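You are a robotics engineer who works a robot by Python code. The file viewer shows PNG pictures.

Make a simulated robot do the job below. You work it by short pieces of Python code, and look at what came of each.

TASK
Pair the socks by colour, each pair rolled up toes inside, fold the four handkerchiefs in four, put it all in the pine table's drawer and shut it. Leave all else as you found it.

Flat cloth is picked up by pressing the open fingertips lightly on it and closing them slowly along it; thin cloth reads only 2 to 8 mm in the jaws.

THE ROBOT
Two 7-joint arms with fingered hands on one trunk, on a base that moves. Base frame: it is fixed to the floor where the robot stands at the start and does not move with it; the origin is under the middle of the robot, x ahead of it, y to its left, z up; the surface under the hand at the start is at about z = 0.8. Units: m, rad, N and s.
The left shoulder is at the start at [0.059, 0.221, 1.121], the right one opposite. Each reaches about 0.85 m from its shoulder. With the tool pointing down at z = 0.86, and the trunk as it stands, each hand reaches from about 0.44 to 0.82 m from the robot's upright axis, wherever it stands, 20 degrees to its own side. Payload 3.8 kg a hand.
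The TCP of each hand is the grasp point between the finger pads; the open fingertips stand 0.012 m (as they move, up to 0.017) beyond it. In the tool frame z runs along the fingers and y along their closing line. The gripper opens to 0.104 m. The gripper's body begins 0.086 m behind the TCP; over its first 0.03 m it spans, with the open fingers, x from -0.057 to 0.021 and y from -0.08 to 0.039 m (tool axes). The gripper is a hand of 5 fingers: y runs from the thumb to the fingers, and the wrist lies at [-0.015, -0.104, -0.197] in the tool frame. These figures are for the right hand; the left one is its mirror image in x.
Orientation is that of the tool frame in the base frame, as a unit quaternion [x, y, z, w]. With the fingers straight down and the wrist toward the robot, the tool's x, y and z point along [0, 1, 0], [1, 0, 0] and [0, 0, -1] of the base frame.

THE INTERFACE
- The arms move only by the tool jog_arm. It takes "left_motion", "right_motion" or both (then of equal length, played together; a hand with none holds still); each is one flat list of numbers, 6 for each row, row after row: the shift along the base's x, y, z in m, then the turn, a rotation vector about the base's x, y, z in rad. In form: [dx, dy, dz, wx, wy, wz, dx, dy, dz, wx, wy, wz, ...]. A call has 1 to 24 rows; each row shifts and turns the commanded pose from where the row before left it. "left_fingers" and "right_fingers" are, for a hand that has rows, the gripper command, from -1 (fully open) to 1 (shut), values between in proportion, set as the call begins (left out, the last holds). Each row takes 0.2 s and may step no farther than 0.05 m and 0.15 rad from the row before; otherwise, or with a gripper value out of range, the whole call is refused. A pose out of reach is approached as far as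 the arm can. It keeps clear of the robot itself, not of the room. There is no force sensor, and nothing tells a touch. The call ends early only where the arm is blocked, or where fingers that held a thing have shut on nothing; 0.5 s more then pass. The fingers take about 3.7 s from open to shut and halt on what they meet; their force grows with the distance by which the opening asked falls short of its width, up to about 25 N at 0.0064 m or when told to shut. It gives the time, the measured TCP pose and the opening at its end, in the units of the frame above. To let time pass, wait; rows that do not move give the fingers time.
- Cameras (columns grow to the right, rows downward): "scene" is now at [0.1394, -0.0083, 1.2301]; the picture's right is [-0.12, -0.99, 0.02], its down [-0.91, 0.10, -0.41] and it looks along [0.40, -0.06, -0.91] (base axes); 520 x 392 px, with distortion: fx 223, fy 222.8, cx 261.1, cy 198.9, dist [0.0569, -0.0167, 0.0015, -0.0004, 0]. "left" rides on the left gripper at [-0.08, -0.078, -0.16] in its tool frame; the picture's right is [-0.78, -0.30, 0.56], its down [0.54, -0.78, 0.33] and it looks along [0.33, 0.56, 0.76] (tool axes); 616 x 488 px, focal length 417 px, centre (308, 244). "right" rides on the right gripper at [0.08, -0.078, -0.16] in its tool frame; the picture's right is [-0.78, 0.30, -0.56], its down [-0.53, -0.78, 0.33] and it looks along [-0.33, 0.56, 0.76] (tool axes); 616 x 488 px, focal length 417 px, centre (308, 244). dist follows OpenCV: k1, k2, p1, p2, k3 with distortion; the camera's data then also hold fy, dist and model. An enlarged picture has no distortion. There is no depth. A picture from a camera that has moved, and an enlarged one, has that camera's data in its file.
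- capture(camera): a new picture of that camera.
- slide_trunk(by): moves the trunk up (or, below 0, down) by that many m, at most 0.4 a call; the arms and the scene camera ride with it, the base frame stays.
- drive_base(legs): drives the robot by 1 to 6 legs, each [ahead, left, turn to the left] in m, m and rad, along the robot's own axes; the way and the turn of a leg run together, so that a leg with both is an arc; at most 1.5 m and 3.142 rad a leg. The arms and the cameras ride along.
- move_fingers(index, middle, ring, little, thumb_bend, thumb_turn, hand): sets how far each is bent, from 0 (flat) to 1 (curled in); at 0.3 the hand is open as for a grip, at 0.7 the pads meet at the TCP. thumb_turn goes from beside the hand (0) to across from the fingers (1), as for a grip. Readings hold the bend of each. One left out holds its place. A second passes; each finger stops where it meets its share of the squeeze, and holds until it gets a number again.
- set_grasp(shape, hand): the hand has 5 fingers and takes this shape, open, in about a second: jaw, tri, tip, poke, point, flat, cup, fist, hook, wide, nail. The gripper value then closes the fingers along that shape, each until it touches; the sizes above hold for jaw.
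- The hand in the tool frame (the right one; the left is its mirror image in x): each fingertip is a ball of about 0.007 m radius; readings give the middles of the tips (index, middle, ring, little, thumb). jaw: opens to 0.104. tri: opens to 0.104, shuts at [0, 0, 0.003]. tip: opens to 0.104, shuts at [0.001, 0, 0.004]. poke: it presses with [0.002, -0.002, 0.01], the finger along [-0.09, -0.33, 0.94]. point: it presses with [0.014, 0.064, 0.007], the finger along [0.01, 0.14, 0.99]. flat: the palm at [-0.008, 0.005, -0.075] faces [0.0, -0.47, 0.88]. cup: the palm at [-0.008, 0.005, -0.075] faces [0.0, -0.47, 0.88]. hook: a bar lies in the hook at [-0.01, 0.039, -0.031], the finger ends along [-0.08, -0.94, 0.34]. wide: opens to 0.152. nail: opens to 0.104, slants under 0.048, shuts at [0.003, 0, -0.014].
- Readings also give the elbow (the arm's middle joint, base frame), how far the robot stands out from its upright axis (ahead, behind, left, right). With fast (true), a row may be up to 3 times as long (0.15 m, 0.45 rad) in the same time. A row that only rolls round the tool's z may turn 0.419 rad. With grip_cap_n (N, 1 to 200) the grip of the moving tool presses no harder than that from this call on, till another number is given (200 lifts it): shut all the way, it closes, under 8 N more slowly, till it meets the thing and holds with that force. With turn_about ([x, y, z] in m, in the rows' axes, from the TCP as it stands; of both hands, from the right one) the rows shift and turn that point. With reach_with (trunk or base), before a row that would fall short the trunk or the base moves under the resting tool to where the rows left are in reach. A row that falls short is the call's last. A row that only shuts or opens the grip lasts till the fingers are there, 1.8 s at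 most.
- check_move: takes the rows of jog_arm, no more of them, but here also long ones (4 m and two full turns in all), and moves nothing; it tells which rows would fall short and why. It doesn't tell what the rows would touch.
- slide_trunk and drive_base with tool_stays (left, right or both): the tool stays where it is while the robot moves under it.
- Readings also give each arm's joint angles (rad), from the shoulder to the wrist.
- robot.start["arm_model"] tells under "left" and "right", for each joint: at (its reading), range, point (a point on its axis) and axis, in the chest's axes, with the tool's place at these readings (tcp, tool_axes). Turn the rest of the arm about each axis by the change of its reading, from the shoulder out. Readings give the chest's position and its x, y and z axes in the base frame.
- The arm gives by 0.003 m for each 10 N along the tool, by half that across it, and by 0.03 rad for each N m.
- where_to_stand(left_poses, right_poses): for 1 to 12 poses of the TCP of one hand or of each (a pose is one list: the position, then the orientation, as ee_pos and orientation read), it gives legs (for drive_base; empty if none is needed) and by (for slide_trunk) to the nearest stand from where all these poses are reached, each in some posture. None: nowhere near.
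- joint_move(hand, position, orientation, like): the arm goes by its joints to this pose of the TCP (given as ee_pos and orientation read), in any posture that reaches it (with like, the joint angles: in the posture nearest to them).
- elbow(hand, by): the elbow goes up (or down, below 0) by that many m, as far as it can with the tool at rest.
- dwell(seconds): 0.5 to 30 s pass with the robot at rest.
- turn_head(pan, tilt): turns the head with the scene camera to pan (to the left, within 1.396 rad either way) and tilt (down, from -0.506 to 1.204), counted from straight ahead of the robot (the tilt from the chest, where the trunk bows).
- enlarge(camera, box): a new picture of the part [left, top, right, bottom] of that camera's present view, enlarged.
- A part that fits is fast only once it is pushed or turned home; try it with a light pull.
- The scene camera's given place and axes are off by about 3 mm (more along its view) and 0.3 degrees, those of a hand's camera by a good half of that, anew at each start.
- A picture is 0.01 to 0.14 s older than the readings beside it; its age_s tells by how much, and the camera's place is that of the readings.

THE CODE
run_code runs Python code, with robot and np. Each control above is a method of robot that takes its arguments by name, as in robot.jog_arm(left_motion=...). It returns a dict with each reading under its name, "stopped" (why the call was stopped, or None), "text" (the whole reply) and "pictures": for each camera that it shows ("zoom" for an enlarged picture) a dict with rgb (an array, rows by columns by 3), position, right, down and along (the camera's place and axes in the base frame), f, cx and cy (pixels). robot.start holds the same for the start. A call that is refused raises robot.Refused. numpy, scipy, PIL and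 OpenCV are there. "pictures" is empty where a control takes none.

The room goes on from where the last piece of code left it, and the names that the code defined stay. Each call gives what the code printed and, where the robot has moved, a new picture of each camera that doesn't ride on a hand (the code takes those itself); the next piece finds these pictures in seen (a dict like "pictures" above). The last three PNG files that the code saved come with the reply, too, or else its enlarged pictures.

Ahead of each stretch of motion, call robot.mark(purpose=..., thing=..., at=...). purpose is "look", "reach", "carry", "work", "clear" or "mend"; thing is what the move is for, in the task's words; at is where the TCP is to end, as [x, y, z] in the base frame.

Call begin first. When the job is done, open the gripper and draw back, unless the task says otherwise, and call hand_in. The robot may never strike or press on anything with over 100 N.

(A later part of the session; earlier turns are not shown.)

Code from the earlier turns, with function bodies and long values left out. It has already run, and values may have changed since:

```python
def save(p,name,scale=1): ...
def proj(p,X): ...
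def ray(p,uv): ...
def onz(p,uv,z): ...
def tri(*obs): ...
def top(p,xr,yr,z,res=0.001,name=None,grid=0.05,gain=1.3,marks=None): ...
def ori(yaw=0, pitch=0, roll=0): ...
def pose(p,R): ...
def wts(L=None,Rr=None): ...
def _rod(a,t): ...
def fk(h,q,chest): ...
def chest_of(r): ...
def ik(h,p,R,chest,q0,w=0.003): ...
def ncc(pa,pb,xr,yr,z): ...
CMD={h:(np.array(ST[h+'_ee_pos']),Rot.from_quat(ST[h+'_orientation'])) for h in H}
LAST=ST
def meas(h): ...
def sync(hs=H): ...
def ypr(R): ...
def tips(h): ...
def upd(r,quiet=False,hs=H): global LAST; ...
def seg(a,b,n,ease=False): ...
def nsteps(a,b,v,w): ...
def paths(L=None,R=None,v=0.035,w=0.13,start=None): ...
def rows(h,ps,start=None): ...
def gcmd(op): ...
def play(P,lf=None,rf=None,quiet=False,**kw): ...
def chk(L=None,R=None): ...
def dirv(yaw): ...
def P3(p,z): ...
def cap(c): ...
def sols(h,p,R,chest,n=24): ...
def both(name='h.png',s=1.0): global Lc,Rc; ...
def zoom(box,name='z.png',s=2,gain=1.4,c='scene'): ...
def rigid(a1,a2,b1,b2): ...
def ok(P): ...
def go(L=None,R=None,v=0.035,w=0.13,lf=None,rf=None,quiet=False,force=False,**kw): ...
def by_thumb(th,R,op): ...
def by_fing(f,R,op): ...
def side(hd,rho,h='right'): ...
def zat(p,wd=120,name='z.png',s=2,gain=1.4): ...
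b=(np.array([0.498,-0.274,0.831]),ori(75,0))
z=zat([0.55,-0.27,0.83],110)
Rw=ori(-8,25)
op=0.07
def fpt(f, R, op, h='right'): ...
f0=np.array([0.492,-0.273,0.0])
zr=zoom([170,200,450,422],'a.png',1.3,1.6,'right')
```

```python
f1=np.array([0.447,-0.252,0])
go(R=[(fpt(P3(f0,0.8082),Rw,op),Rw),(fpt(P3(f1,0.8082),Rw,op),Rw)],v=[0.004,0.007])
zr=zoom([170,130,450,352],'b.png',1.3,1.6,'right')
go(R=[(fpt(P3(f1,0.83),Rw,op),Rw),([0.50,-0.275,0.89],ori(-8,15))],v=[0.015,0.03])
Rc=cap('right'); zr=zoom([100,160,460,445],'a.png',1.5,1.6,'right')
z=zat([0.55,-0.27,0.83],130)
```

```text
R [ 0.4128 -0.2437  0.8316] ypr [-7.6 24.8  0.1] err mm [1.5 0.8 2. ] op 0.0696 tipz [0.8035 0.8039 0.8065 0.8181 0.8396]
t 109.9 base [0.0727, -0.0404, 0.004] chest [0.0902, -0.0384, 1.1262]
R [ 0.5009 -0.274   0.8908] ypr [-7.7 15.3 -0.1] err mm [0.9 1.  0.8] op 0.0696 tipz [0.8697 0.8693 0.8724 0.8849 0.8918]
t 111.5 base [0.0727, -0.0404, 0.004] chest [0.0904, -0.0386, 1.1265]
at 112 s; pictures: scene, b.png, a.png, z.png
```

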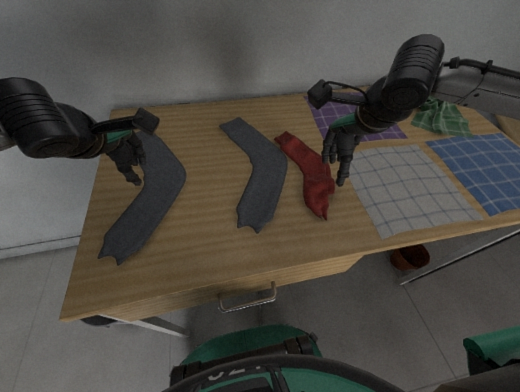

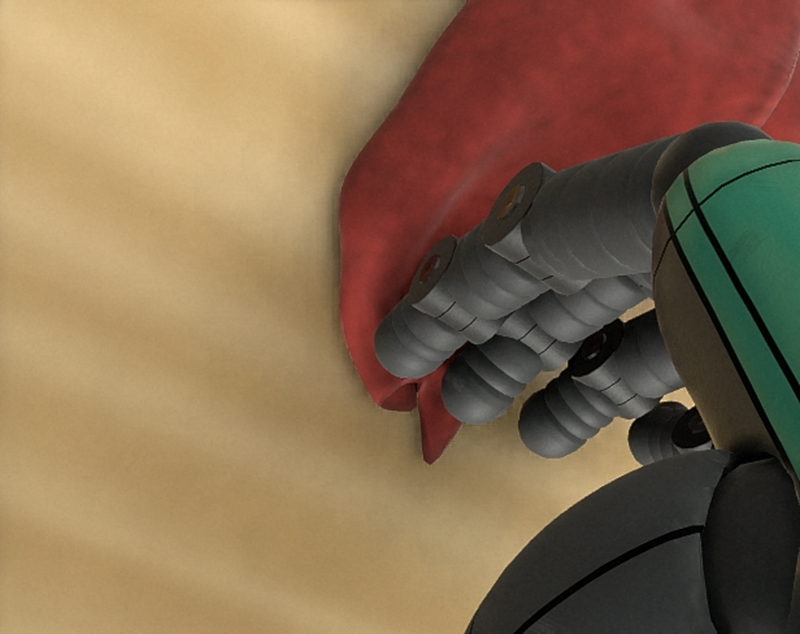

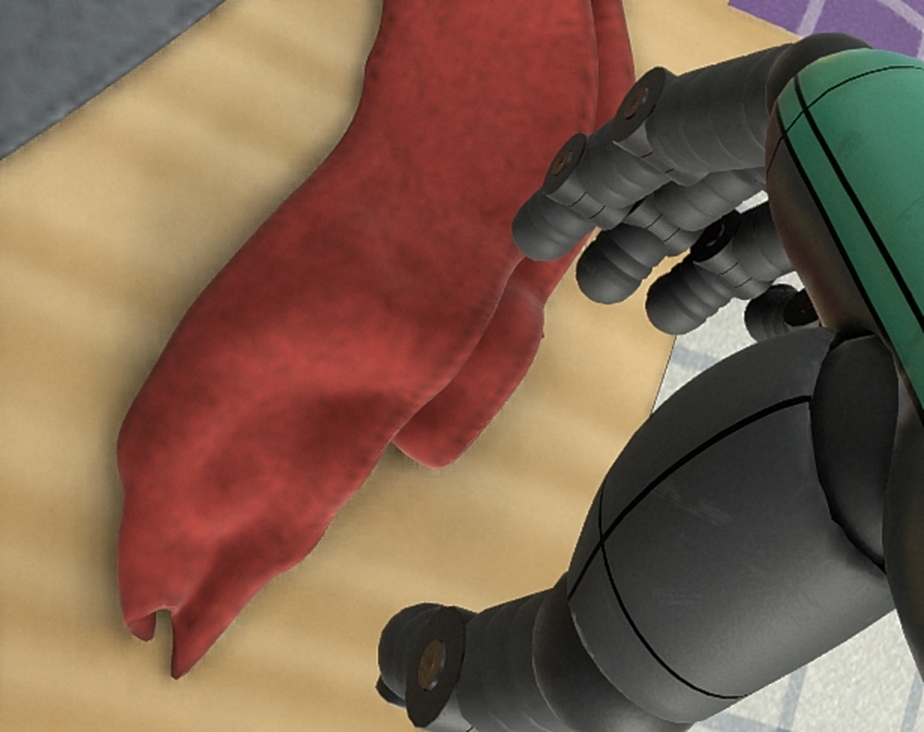

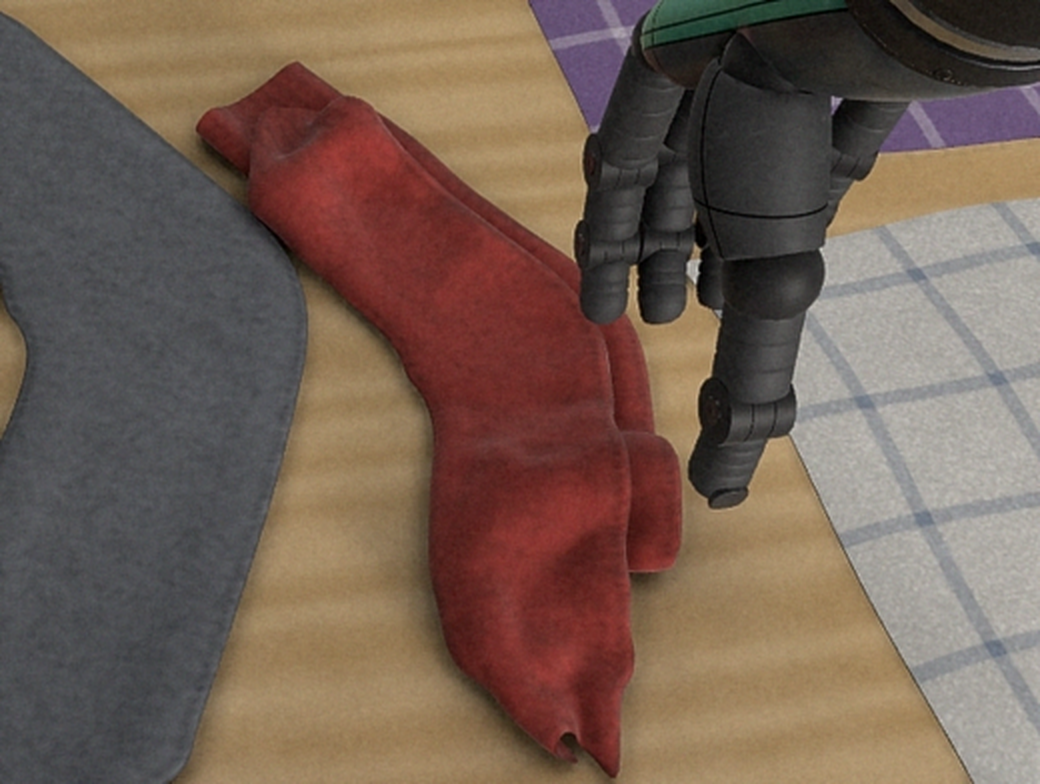

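```python
hd=-10; Rg=ori(hd,-18); op=0.046
th=np.array([0.484,-0.261,0.8105])
pa=by_thumb(th,Rg,op); print(pa)
robot.mark(purpose='reach',thing='red socks, toes',at=pa.tolist())
go(R=[(pa+[0.004,0,0.03],ori(hd,-5)),(pa,Rg)],v=[0.02,0.008],rf=gcmd(op))
print(tips('right'))
zr=zoom([130,200,430,438],'a.png',1.3,1.6,'right')
z=zat([0.52,-0.27,0.83],110)
```

```text
[ 0.5112 -0.2658  0.8226]
R [ 0.5117 -0.2643  0.8238] ypr [ -9.8 -17.8  -0.3] err mm [0.5 1.5 1.2] op 0.0467 tipz [0.8214 0.8221 0.8262 0.8391 0.8044]
t 113.5 base [0.0727, -0.0404, 0.004] chest [0.0901, -0.0385, 1.1265]
[[ 0.5416 -0.264   0.8284]
 [ 0.5393 -0.2798  0.8291]
 [ 0.5361 -0.2961  0.8332]
 [ 0.5311 -0.3115  0.8461]
 [ 0.4841 -0.2597  0.8114]]
at 113 s; pictures: scene, a.png, z.png
```

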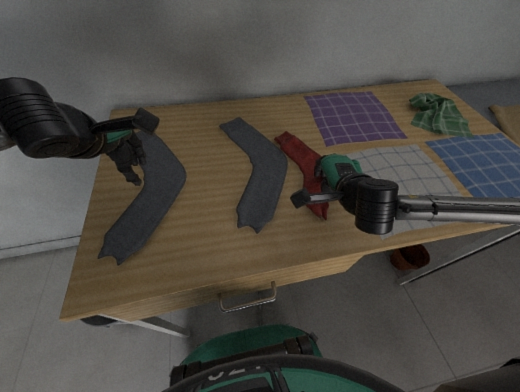

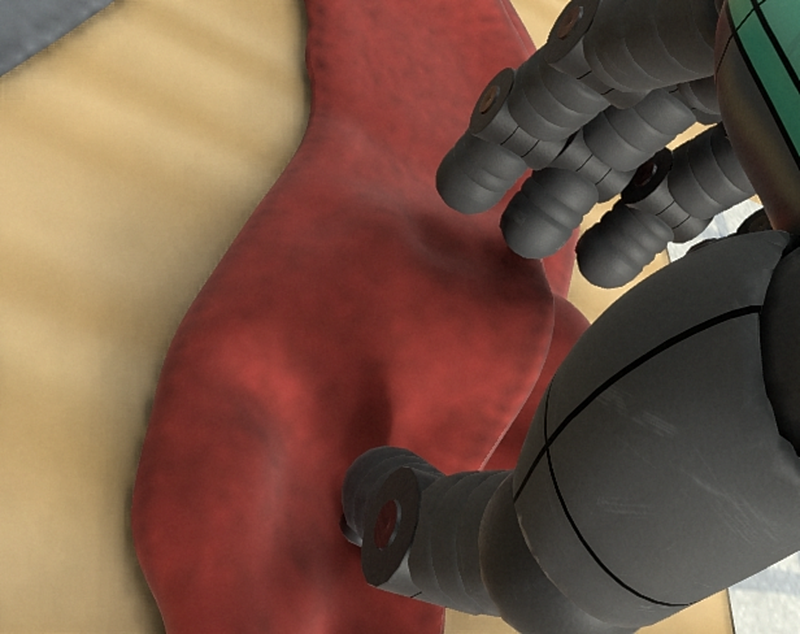

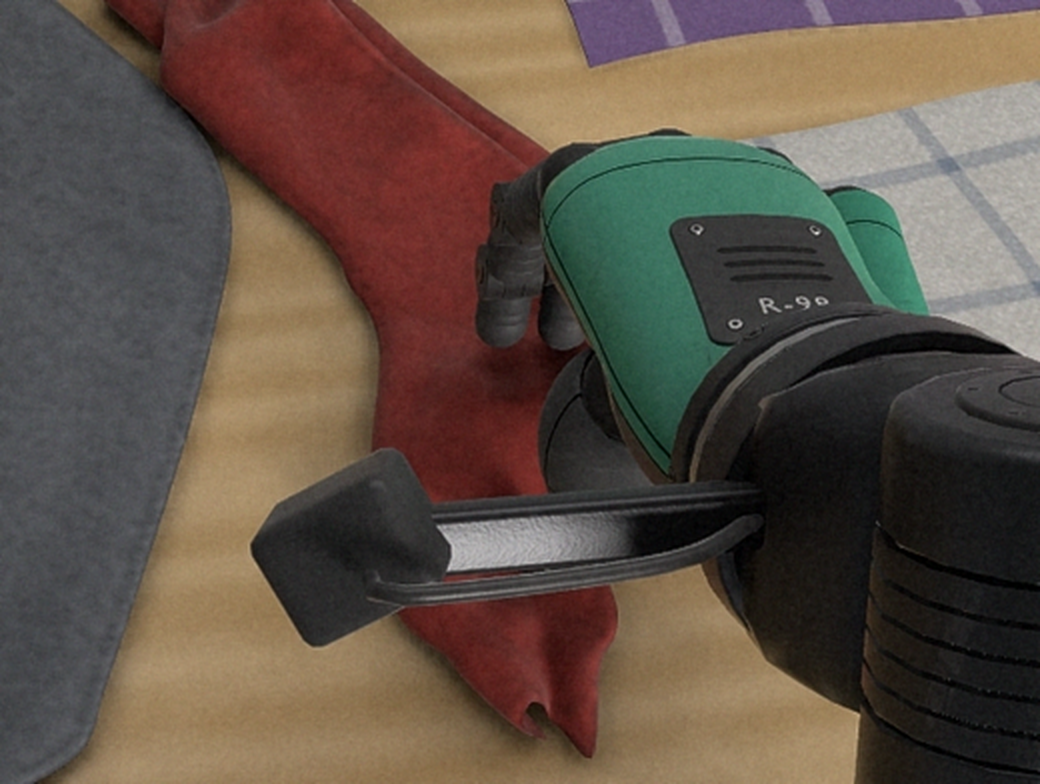

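```python
R1_=ori(hd,-7)
a=(by_thumb([0.486,-0.262,0.811],R1_,0.040),R1_); b=(np.array([0.513,-0.267,0.8160]),R1_)
play({'right':seg(CMD['right'],a,2)+seg(a,b,7)+[b]*2},rf=1)
print(tips('right'))
zr=zoom([130,200,430,438],'b.png',1.3,1.6,'right')
robot.mark(purpose='work',thing='red socks, roll',at=[0.56,-0.27,0.90])
go(R=[([0.522,-0.268,0.84],ori(hd,-10)),([0.555,-0.272,0.90],ori(0,-15))],v=[0.008,0.015])
zr=zoom([100,200,460,485],'a.png',1.5,1.6,'right')
z=zat([0.56,-0.27,0.85],130)
```

```text
R [ 0.5136 -0.2661  0.818 ] ypr [-9.8 -7.1 -0.3] err mm [0.6 0.9 2. ] op 0.0 tipz [0.807  0.8072 0.8109 0.8237 0.8054]
t 116.0 base [0.0727, -0.0404, 0.004] chest [0.0899, -0.0382, 1.1265]
[[ 0.5174 -0.2632  0.814 ]
 [ 0.5153 -0.2808  0.8142]
 [ 0.5079 -0.2926  0.8179]
 [ 0.5077 -0.3088  0.8307]
 [ 0.5    -0.2658  0.8124]]
R [ 0.5549 -0.2714  0.9   ] ypr [  0.1 -14.9  -0.3] err mm [-0.1  0.6  0. ] op 0.0 tipz [0.8896 0.8898 0.8927 0.9058 0.8861]
t 119.0 base [0.0727, -0.0404, 0.004] chest [0.0896, -0.0385, 1.1275]
at 120 s; pictures: scene, b.png, a.png, z.png
```

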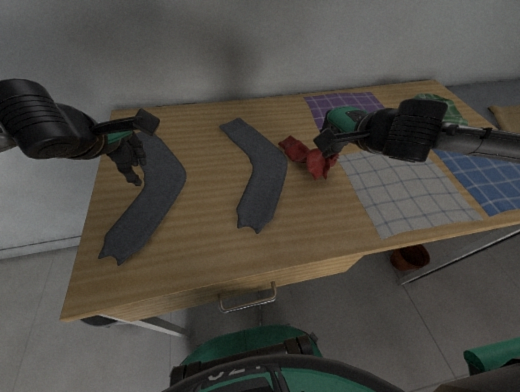

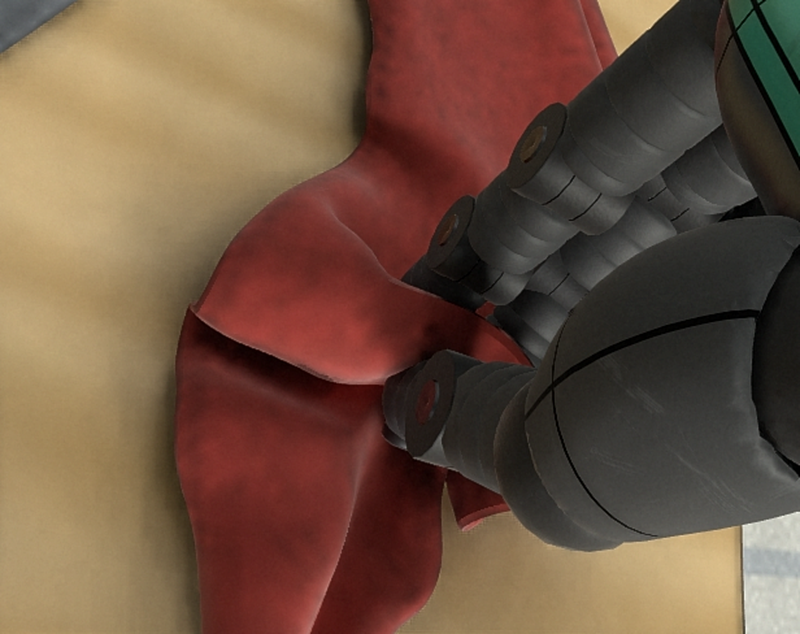

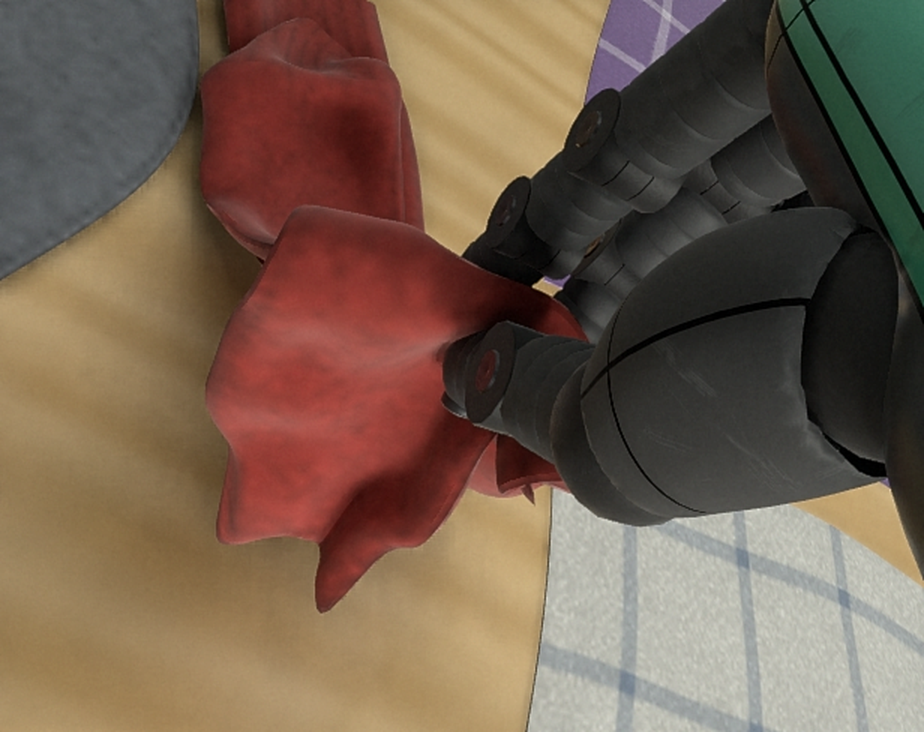

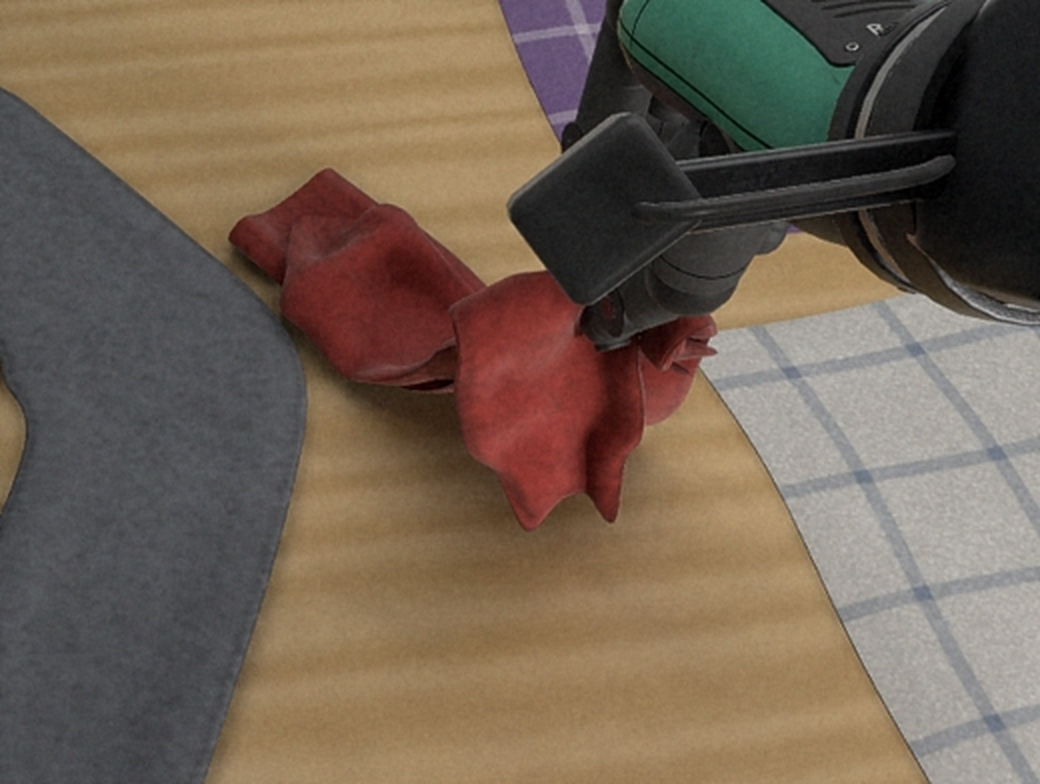

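```python
robot.mark(purpose='work',thing='red socks, roll',at=[0.50,-0.28,1.065])
go(R=[([0.60,-0.275,0.97],ori(10,-10)),([0.59,-0.28,1.045],ori(15,-8)),([0.55,-0.28,1.075],ori(18,-8)),([0.505,-0.28,1.075],ori(18,-5))],v=[0.025,0.025,0.015,0.012])
print(LAST['right_joint angles'])
Rc=cap('right'); save(Rc,'r.png',1.5)
z=zat([0.52,-0.27,0.92],220)
```

```text
R [ 0.5044 -0.2798  1.0742] ypr [17.9 -5.  -0.2] err mm [-0.6  0.2 -0.8] op 0.0 tipz [1.0624 1.0624 1.0671 1.0798 1.0621]
t 123.4 base [0.0727, -0.0404, 0.004] chest [0.0897, -0.0387, 1.1281]
[1.836, 1.487, -1.168, 2.306, 1.536, -1.3, 0.553]
at 124 s; pictures: scene, r.png, z.png
```

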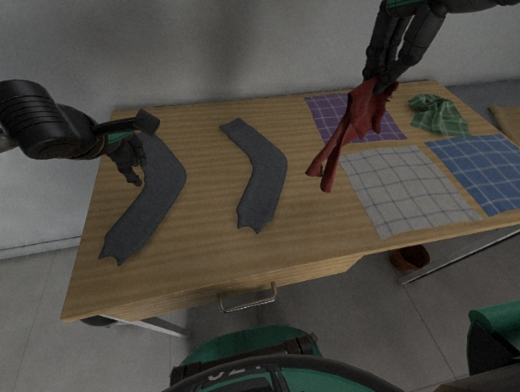

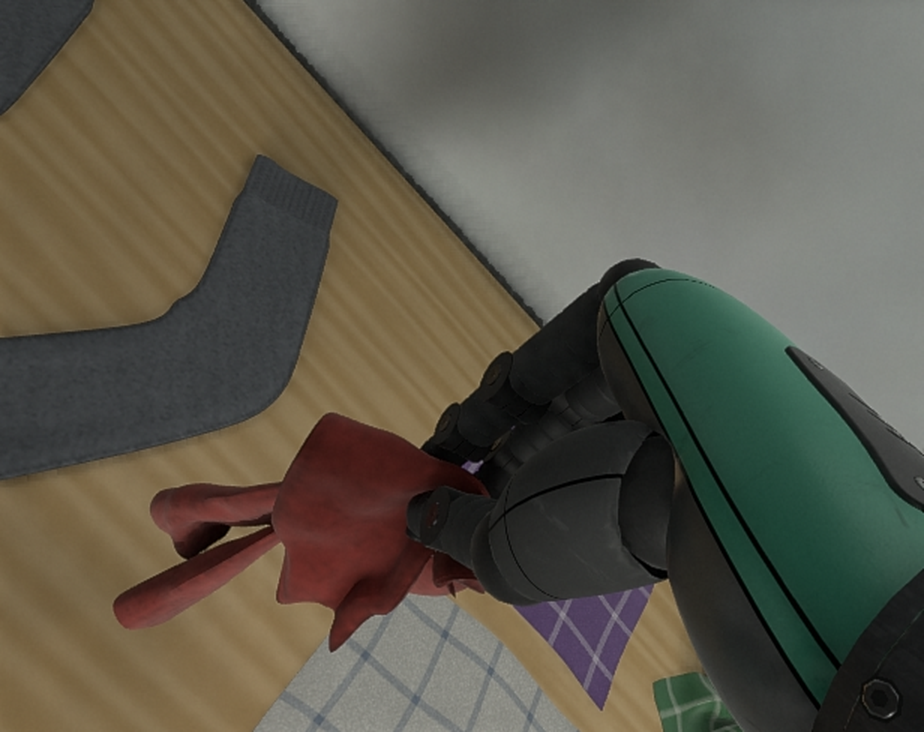

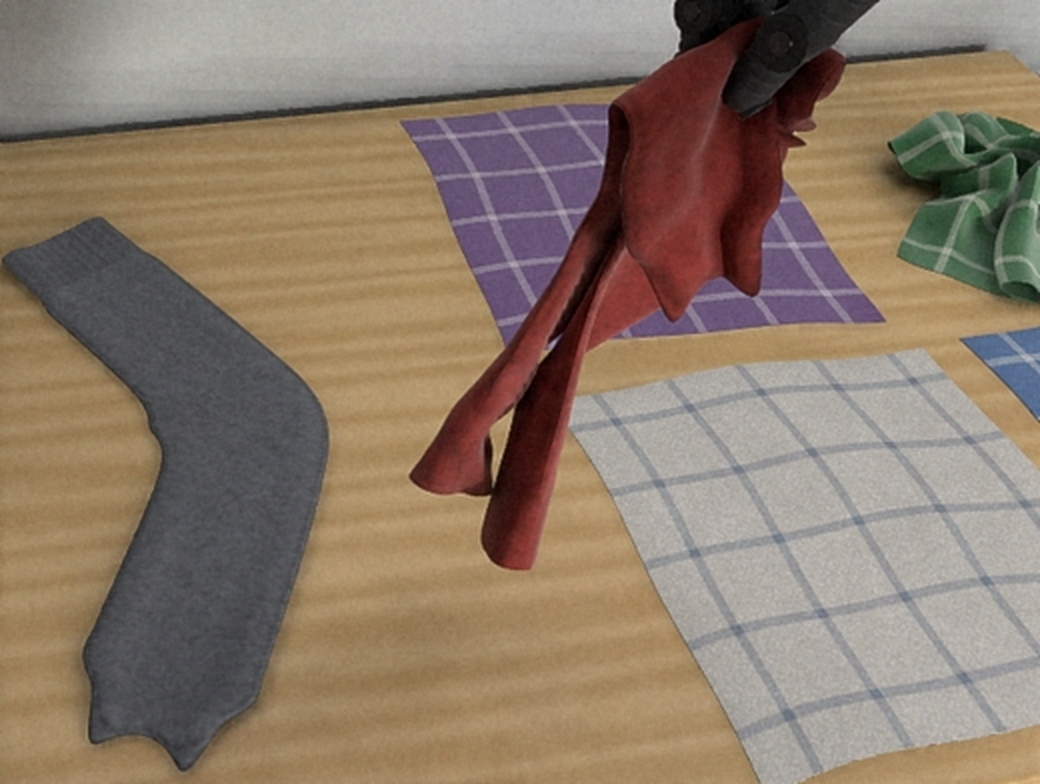

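```python
print(tri((Rc,np.array([120,612])/1.5),(z,np.array([508,566])/2)))
print(tri((Rc,np.array([155,510])/1.5),(z,np.array([412,478])/2)))
print(tri((Rc,np.array([190,555])/1.5),(z,np.array([490,492])/2)))
print(tri((Rc,np.array([282,600])/1.5),(z,np.array([672,320])/2)),tri((Rc,np.array([333,650])/1.5),(z,np.array([753,294])/2)))
zr=zoom([40,250,340,488],'a.png',1.5,1.9,'right')
```

```text
(array([ 0.4572, -0.2482,  0.8811]), [0.0006610980551512903, 0.0006610980551514186])
(array([ 0.4996, -0.2203,  0.8915]), [0.005081486009374237, 0.005081486009374091])
(array([ 0.4941, -0.2517,  0.8864]), [0.00037535707934092065, 0.00037535707934108377])
(array([ 0.4706, -0.2789,  1.0002]), [7.284260756472278e-05, 7.284260756480964e-05]) (array([ 0.4664, -0.3012,  1.0121]), [0.0002174888432106726, 0.00021748884321050427])
at 125 s; pictures: a.png
```

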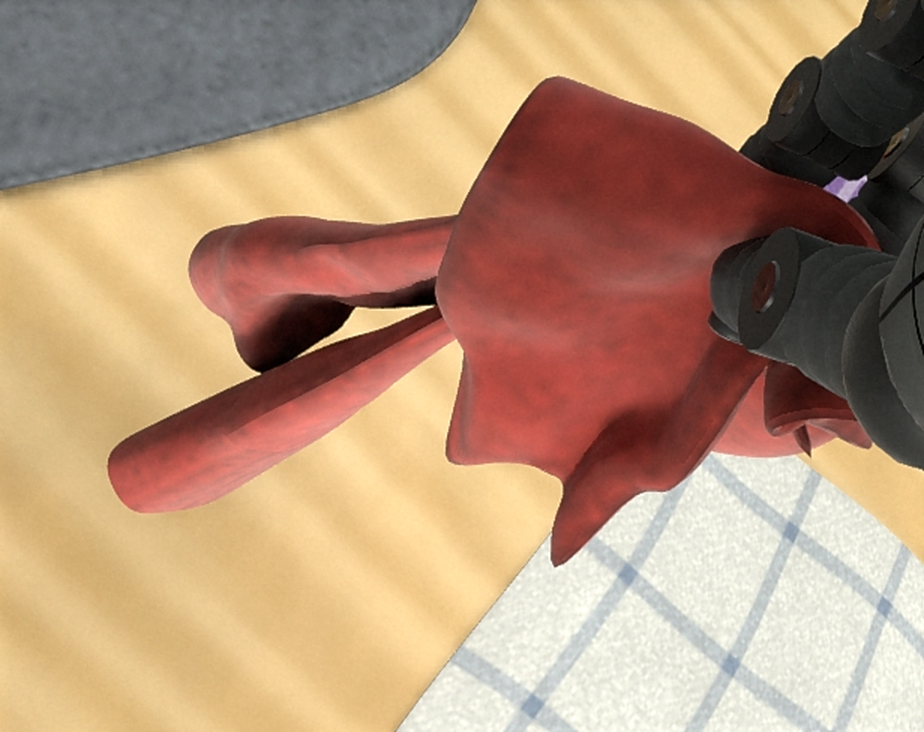

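```python
robot.mark(purpose='mend',thing='red socks',at=[0.535,-0.268,0.855])
go(R=[([0.65,-0.275,1.06],ori(0,0)),([0.77,-0.265,1.035],ori(-8,0)),([0.765,-0.265,1.005],ori(-8,0))],v=[0.03,0.025,0.012])
Rc=cap('right'); save(Rc,'r.png',1.2)
z=zat([0.74,-0.26,0.88],150)
```

```text
R [ 0.7648 -0.264   1.0049] ypr [-7.7 -0.  -0.2] err mm [-0.2  1.  -0.1] op 0.0 tipz [0.9927 0.9928 0.9979 1.0102 0.9934]
t 128.7 base [0.0727, -0.0404, 0.004] chest [0.0902, -0.0384, 1.1265]
at 129 s; pictures: scene, r.png, z.png
```

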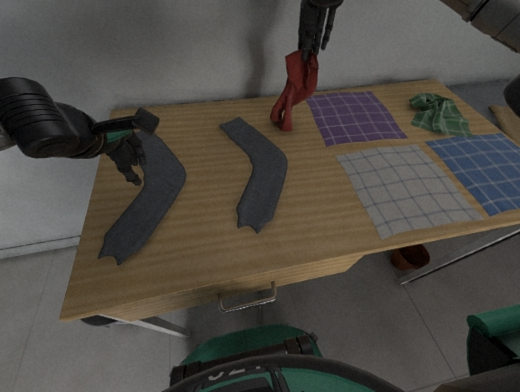

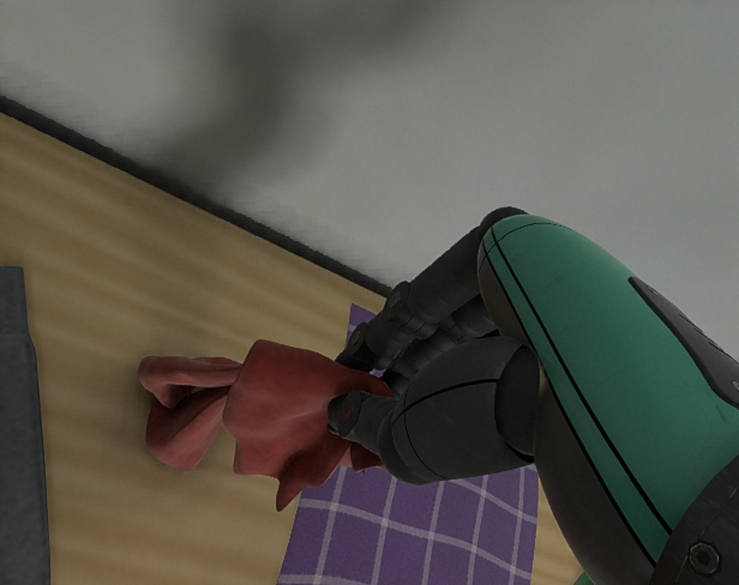

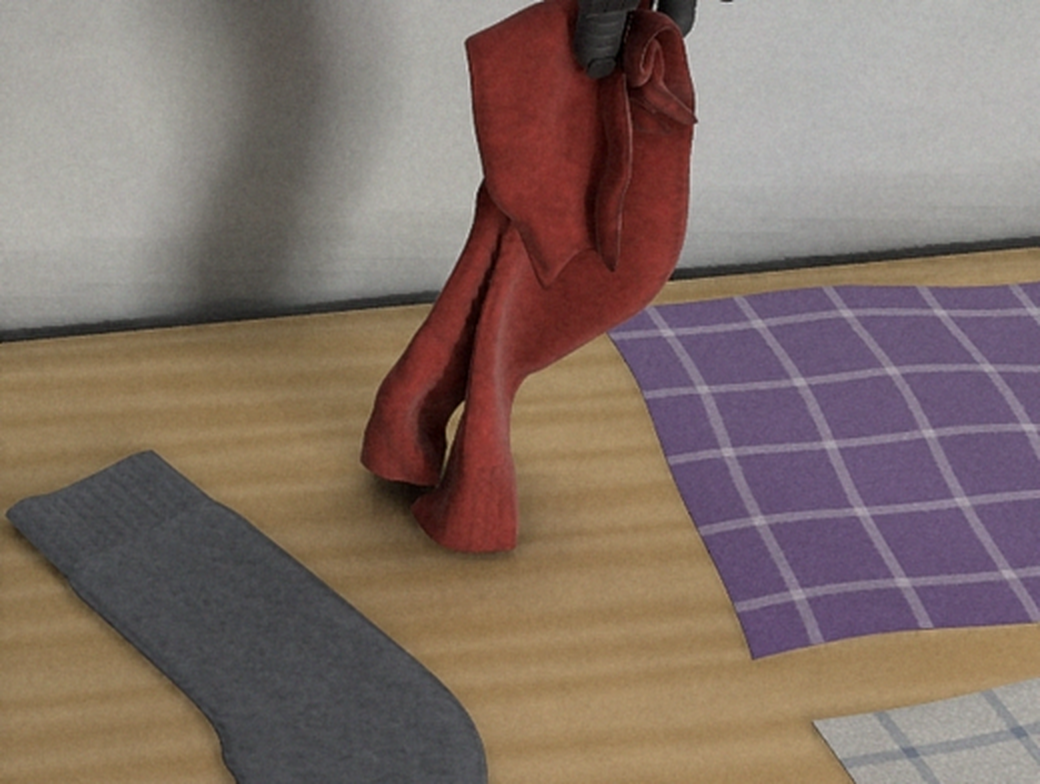

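```python
go(R=[([0.72,-0.27,0.995],ori(-8,0)),([0.66,-0.275,0.965],ori(-8,5)),([0.60,-0.275,0.92],ori(-10,20)),([0.55,-0.27,0.885],ori(-12,38)),([0.528,-0.266,0.862],ori(-12,48))],v=0.018)
Rc=cap('right'); save(Rc,'r.png',1.2)
z=zat([0.58,-0.26,0.84],170)
```

```text
R [ 0.5281 -0.2659  0.8628] ypr [-11.9  48.   -0.4] err mm [0.1 0.1 0.8] op 0.0 tipz [0.8478 0.8502 0.8567 0.8619 0.8599]
t 137.2 base [0.0728, -0.0404, 0.004] chest [0.0906, -0.0384, 1.1261]
at 137 s; pictures: scene, r.png, z.png
```

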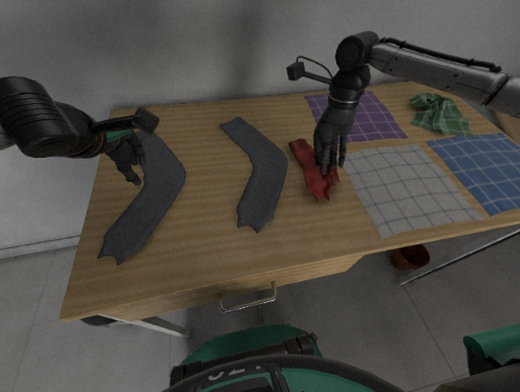

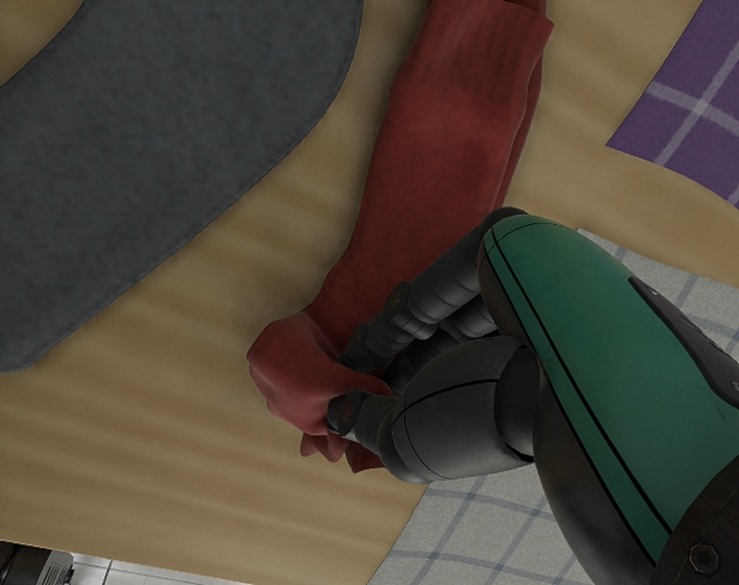

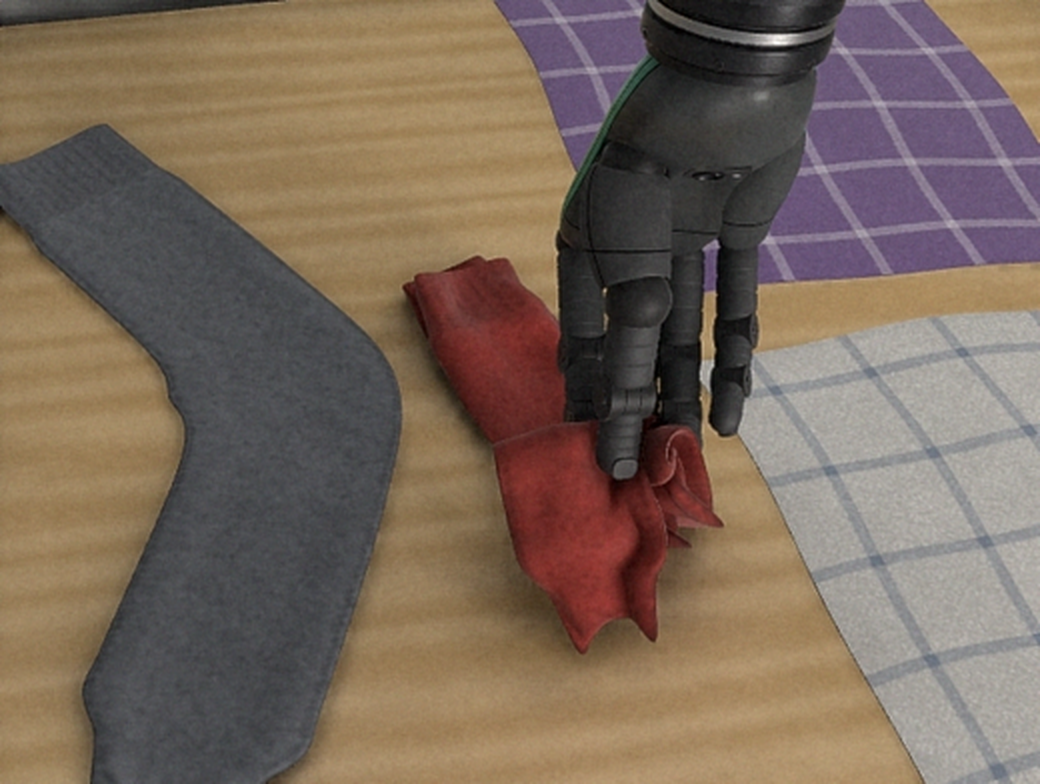

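```python
go(R=[([0.482,-0.256,0.847],ori(-15,50))],v=0.012)
b=(np.array([0.482,-0.256,0.847]),ori(-15,50))
play({'right':[b]*4},rf=gcmd(0.03))
z=zat([0.52,-0.26,0.84],150,'b.png',1.5)
go(R=[([0.495,-0.26,0.875],ori(-15,40)),([0.485,-0.262,0.895],ori(-15,15))],v=0.015,rf=gcmd(0.05))
Rc=cap('right'); save(Rc,'r.png',1.5)
z=zat([0.52,-0.26,0.84],170)
```

```text
R [ 0.4821 -0.2558  0.8476] ypr [-15.   50.3  -0.7] err mm [0.1 0.2 0.6] op 0.0 tipz [0.8326 0.8351 0.8416 0.8464 0.8464]
t 138.6 base [0.0727, -0.0404, 0.004] chest [0.0903, -0.0384, 1.1261]
R [ 0.4823 -0.2557  0.8477] ypr [-14.9  50.4  -0.5] err mm [0.3 0.3 0.7] op 0.0307 tipz [0.8207 0.8214 0.8239 0.8303 0.8562]
t 140.2 base [0.0727, -0.0404, 0.004] chest [0.0903, -0.0384, 1.1261]
R [ 0.4849 -0.2623  0.8941] ypr [-14.8  15.1   0. ] err mm [-0.1 -0.3 -0.9] op 0.0496 tipz [0.8746 0.8748 0.8786 0.89   0.8929]
t 142.7 base [0.0727, -0.0404, 0.004] chest [0.0903, -0.0384, 1.1261]
at 143 s; pictures: scene, b.png, r.png, z.png
```

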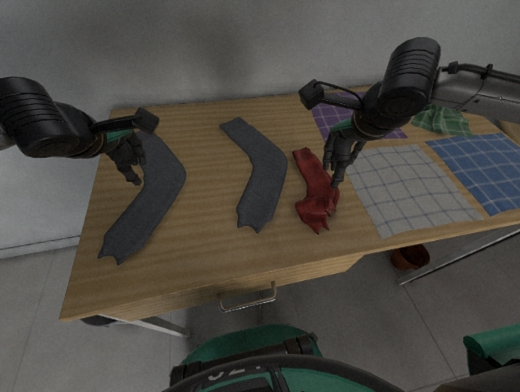

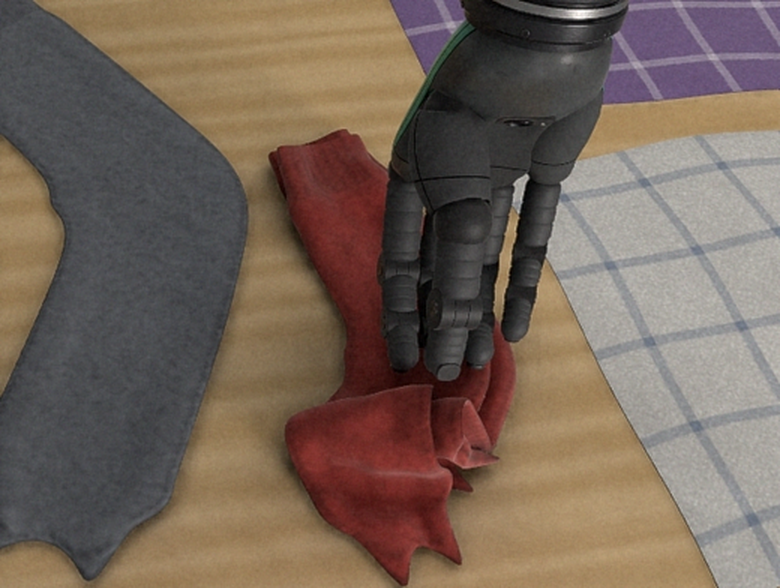

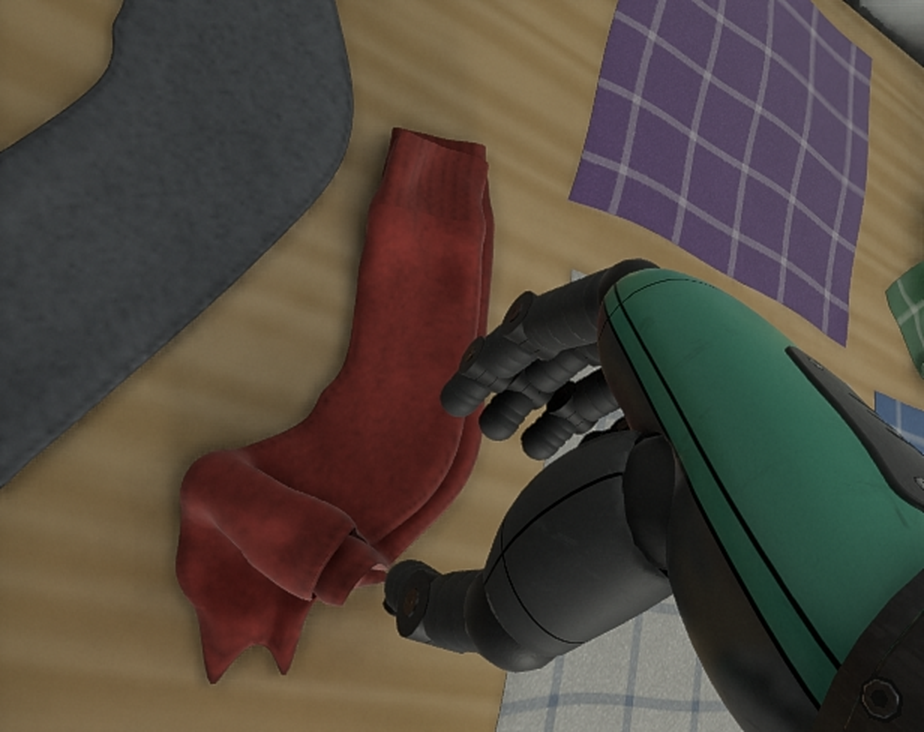

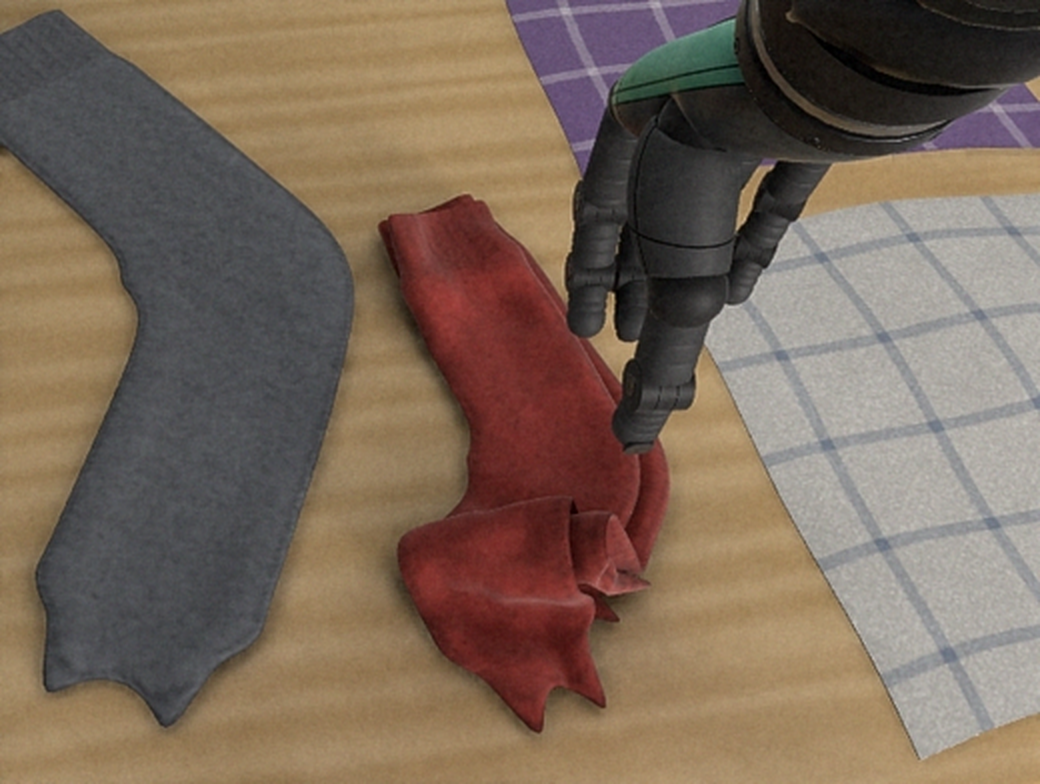

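```python
zr=zoom([110,290,290,432],'a.png',1.6,1.9,'right')
z=zat([0.45,-0.26,0.82],70,gain=1.8)
zp=top(Rc,(0.36,0.70),(-0.35,-0.17),0.81,res=0.0004,gain=1.8,grid=0.02,name='t0.png')
```

```text
at 143 s; pictures: a.png, z.png, t0.png
```

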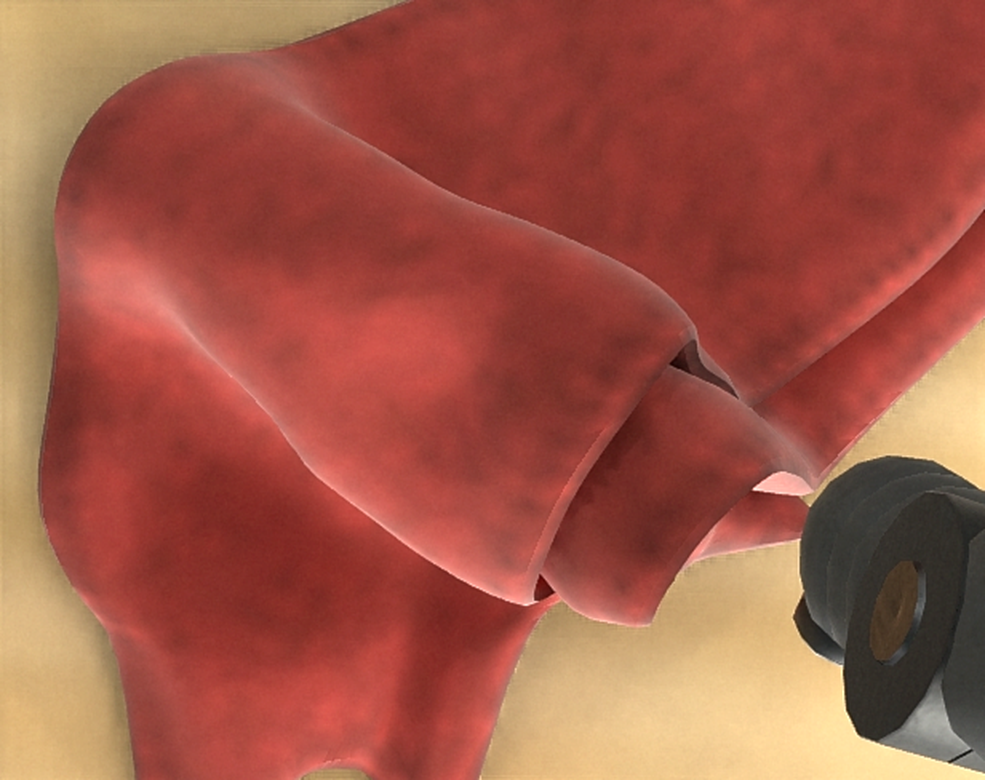

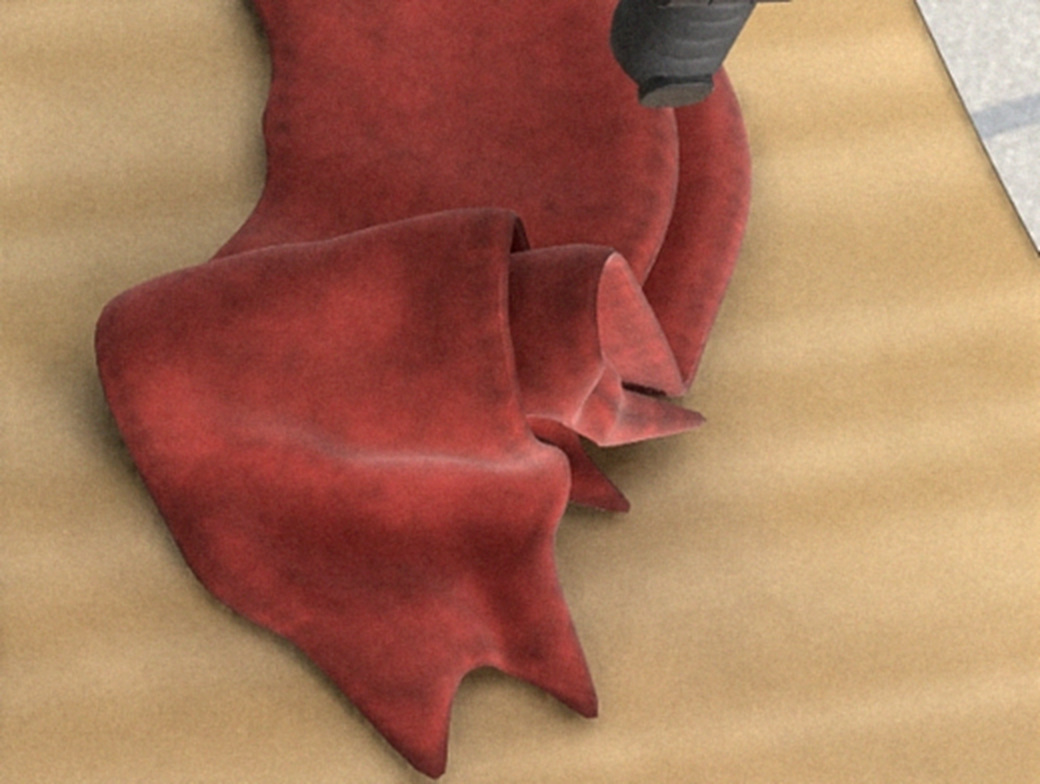

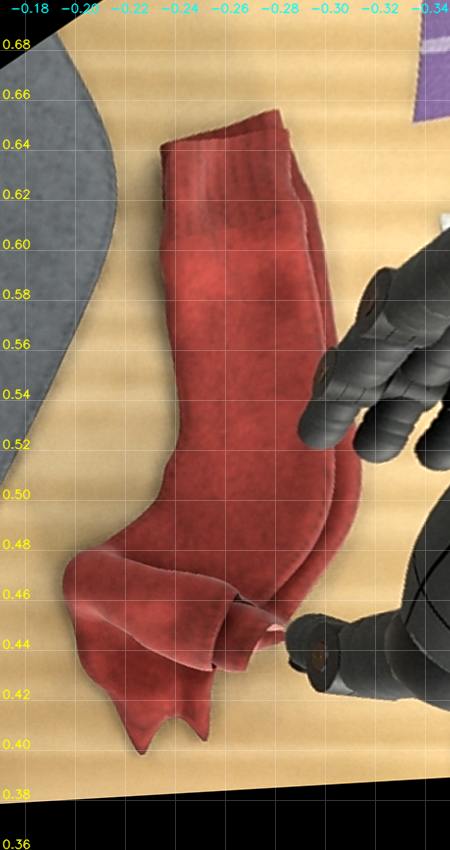

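```python
print(onz(z,np.array([629,511])/2,0.806),onz(z,np.array([595,715])/2,0.806),onz(z,np.array([437,777])/2,0.806),onz(z,np.array([703,419])/2,0.82))
Rw=ori(-15,25); op=0.07
f0=np.array([0.431,-0.254,0])
robot.mark(purpose='mend',thing='red socks, toes',at=fpt(P3(f0,0.81),Rw,op,'left').tolist())
go(L=[([0.50,-0.02,0.89],ori(-10,10)),(fpt(P3(f0,0.87),Rw,op,'left'),Rw),(fpt(P3(f0,0.835),Rw,op,'left'),Rw)],
   R=[([0.56,-0.42,0.91],ori(10,5)),([0.60,-0.50,0.91],ori(15,0)),([0.60,-0.50,0.91],ori(15,0))],v=[0.04,0.035,0.015],lf=gcmd(op))
print(tips('left'))
Lc=cap('left'); zl=zoom([180,170,480,408],'a.png',1.5,1.7,'left')
zp=top(Lc,(0.36,0.52),(-0.32,-0.17),0.808,res=0.0003,gain=1.8,grid=0.02,name='t0.png',marks=tips('left'))
```

```text
[ 0.4352 -0.2738  0.806 ] [ 0.4033 -0.256   0.806 ] [ 0.398  -0.2295  0.806 ] [ 0.4415 -0.2839  0.82  ]
L [ 0.3953 -0.2471  0.8567] ypr [-14.7  25.   -0. ] err mm [ 0.1 -0.1  0.3] op 0.0702 tipz [0.829  0.8279 0.8315 0.8425 0.866 ]
R [ 0.5998 -0.5002  0.9098] ypr [15.   0.1 -0.2] err mm [-0.2 -0.2 -0.2] op 0.0496 tipz [0.8986 0.8986 0.9027 0.9151 0.9   ]
t 146.5 base [0.0727, -0.0404, 0.004] chest [0.0899, -0.0386, 1.127]
[[ 0.4291 -0.2619  0.836 ]
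 [ 0.4336 -0.2462  0.8349]
 [ 0.4391 -0.2304  0.8385]
 [ 0.4496 -0.2177  0.8495]
 [ 0.3567 -0.2359  0.873 ]]
at 147 s; pictures: scene, a.png, t0.png
```

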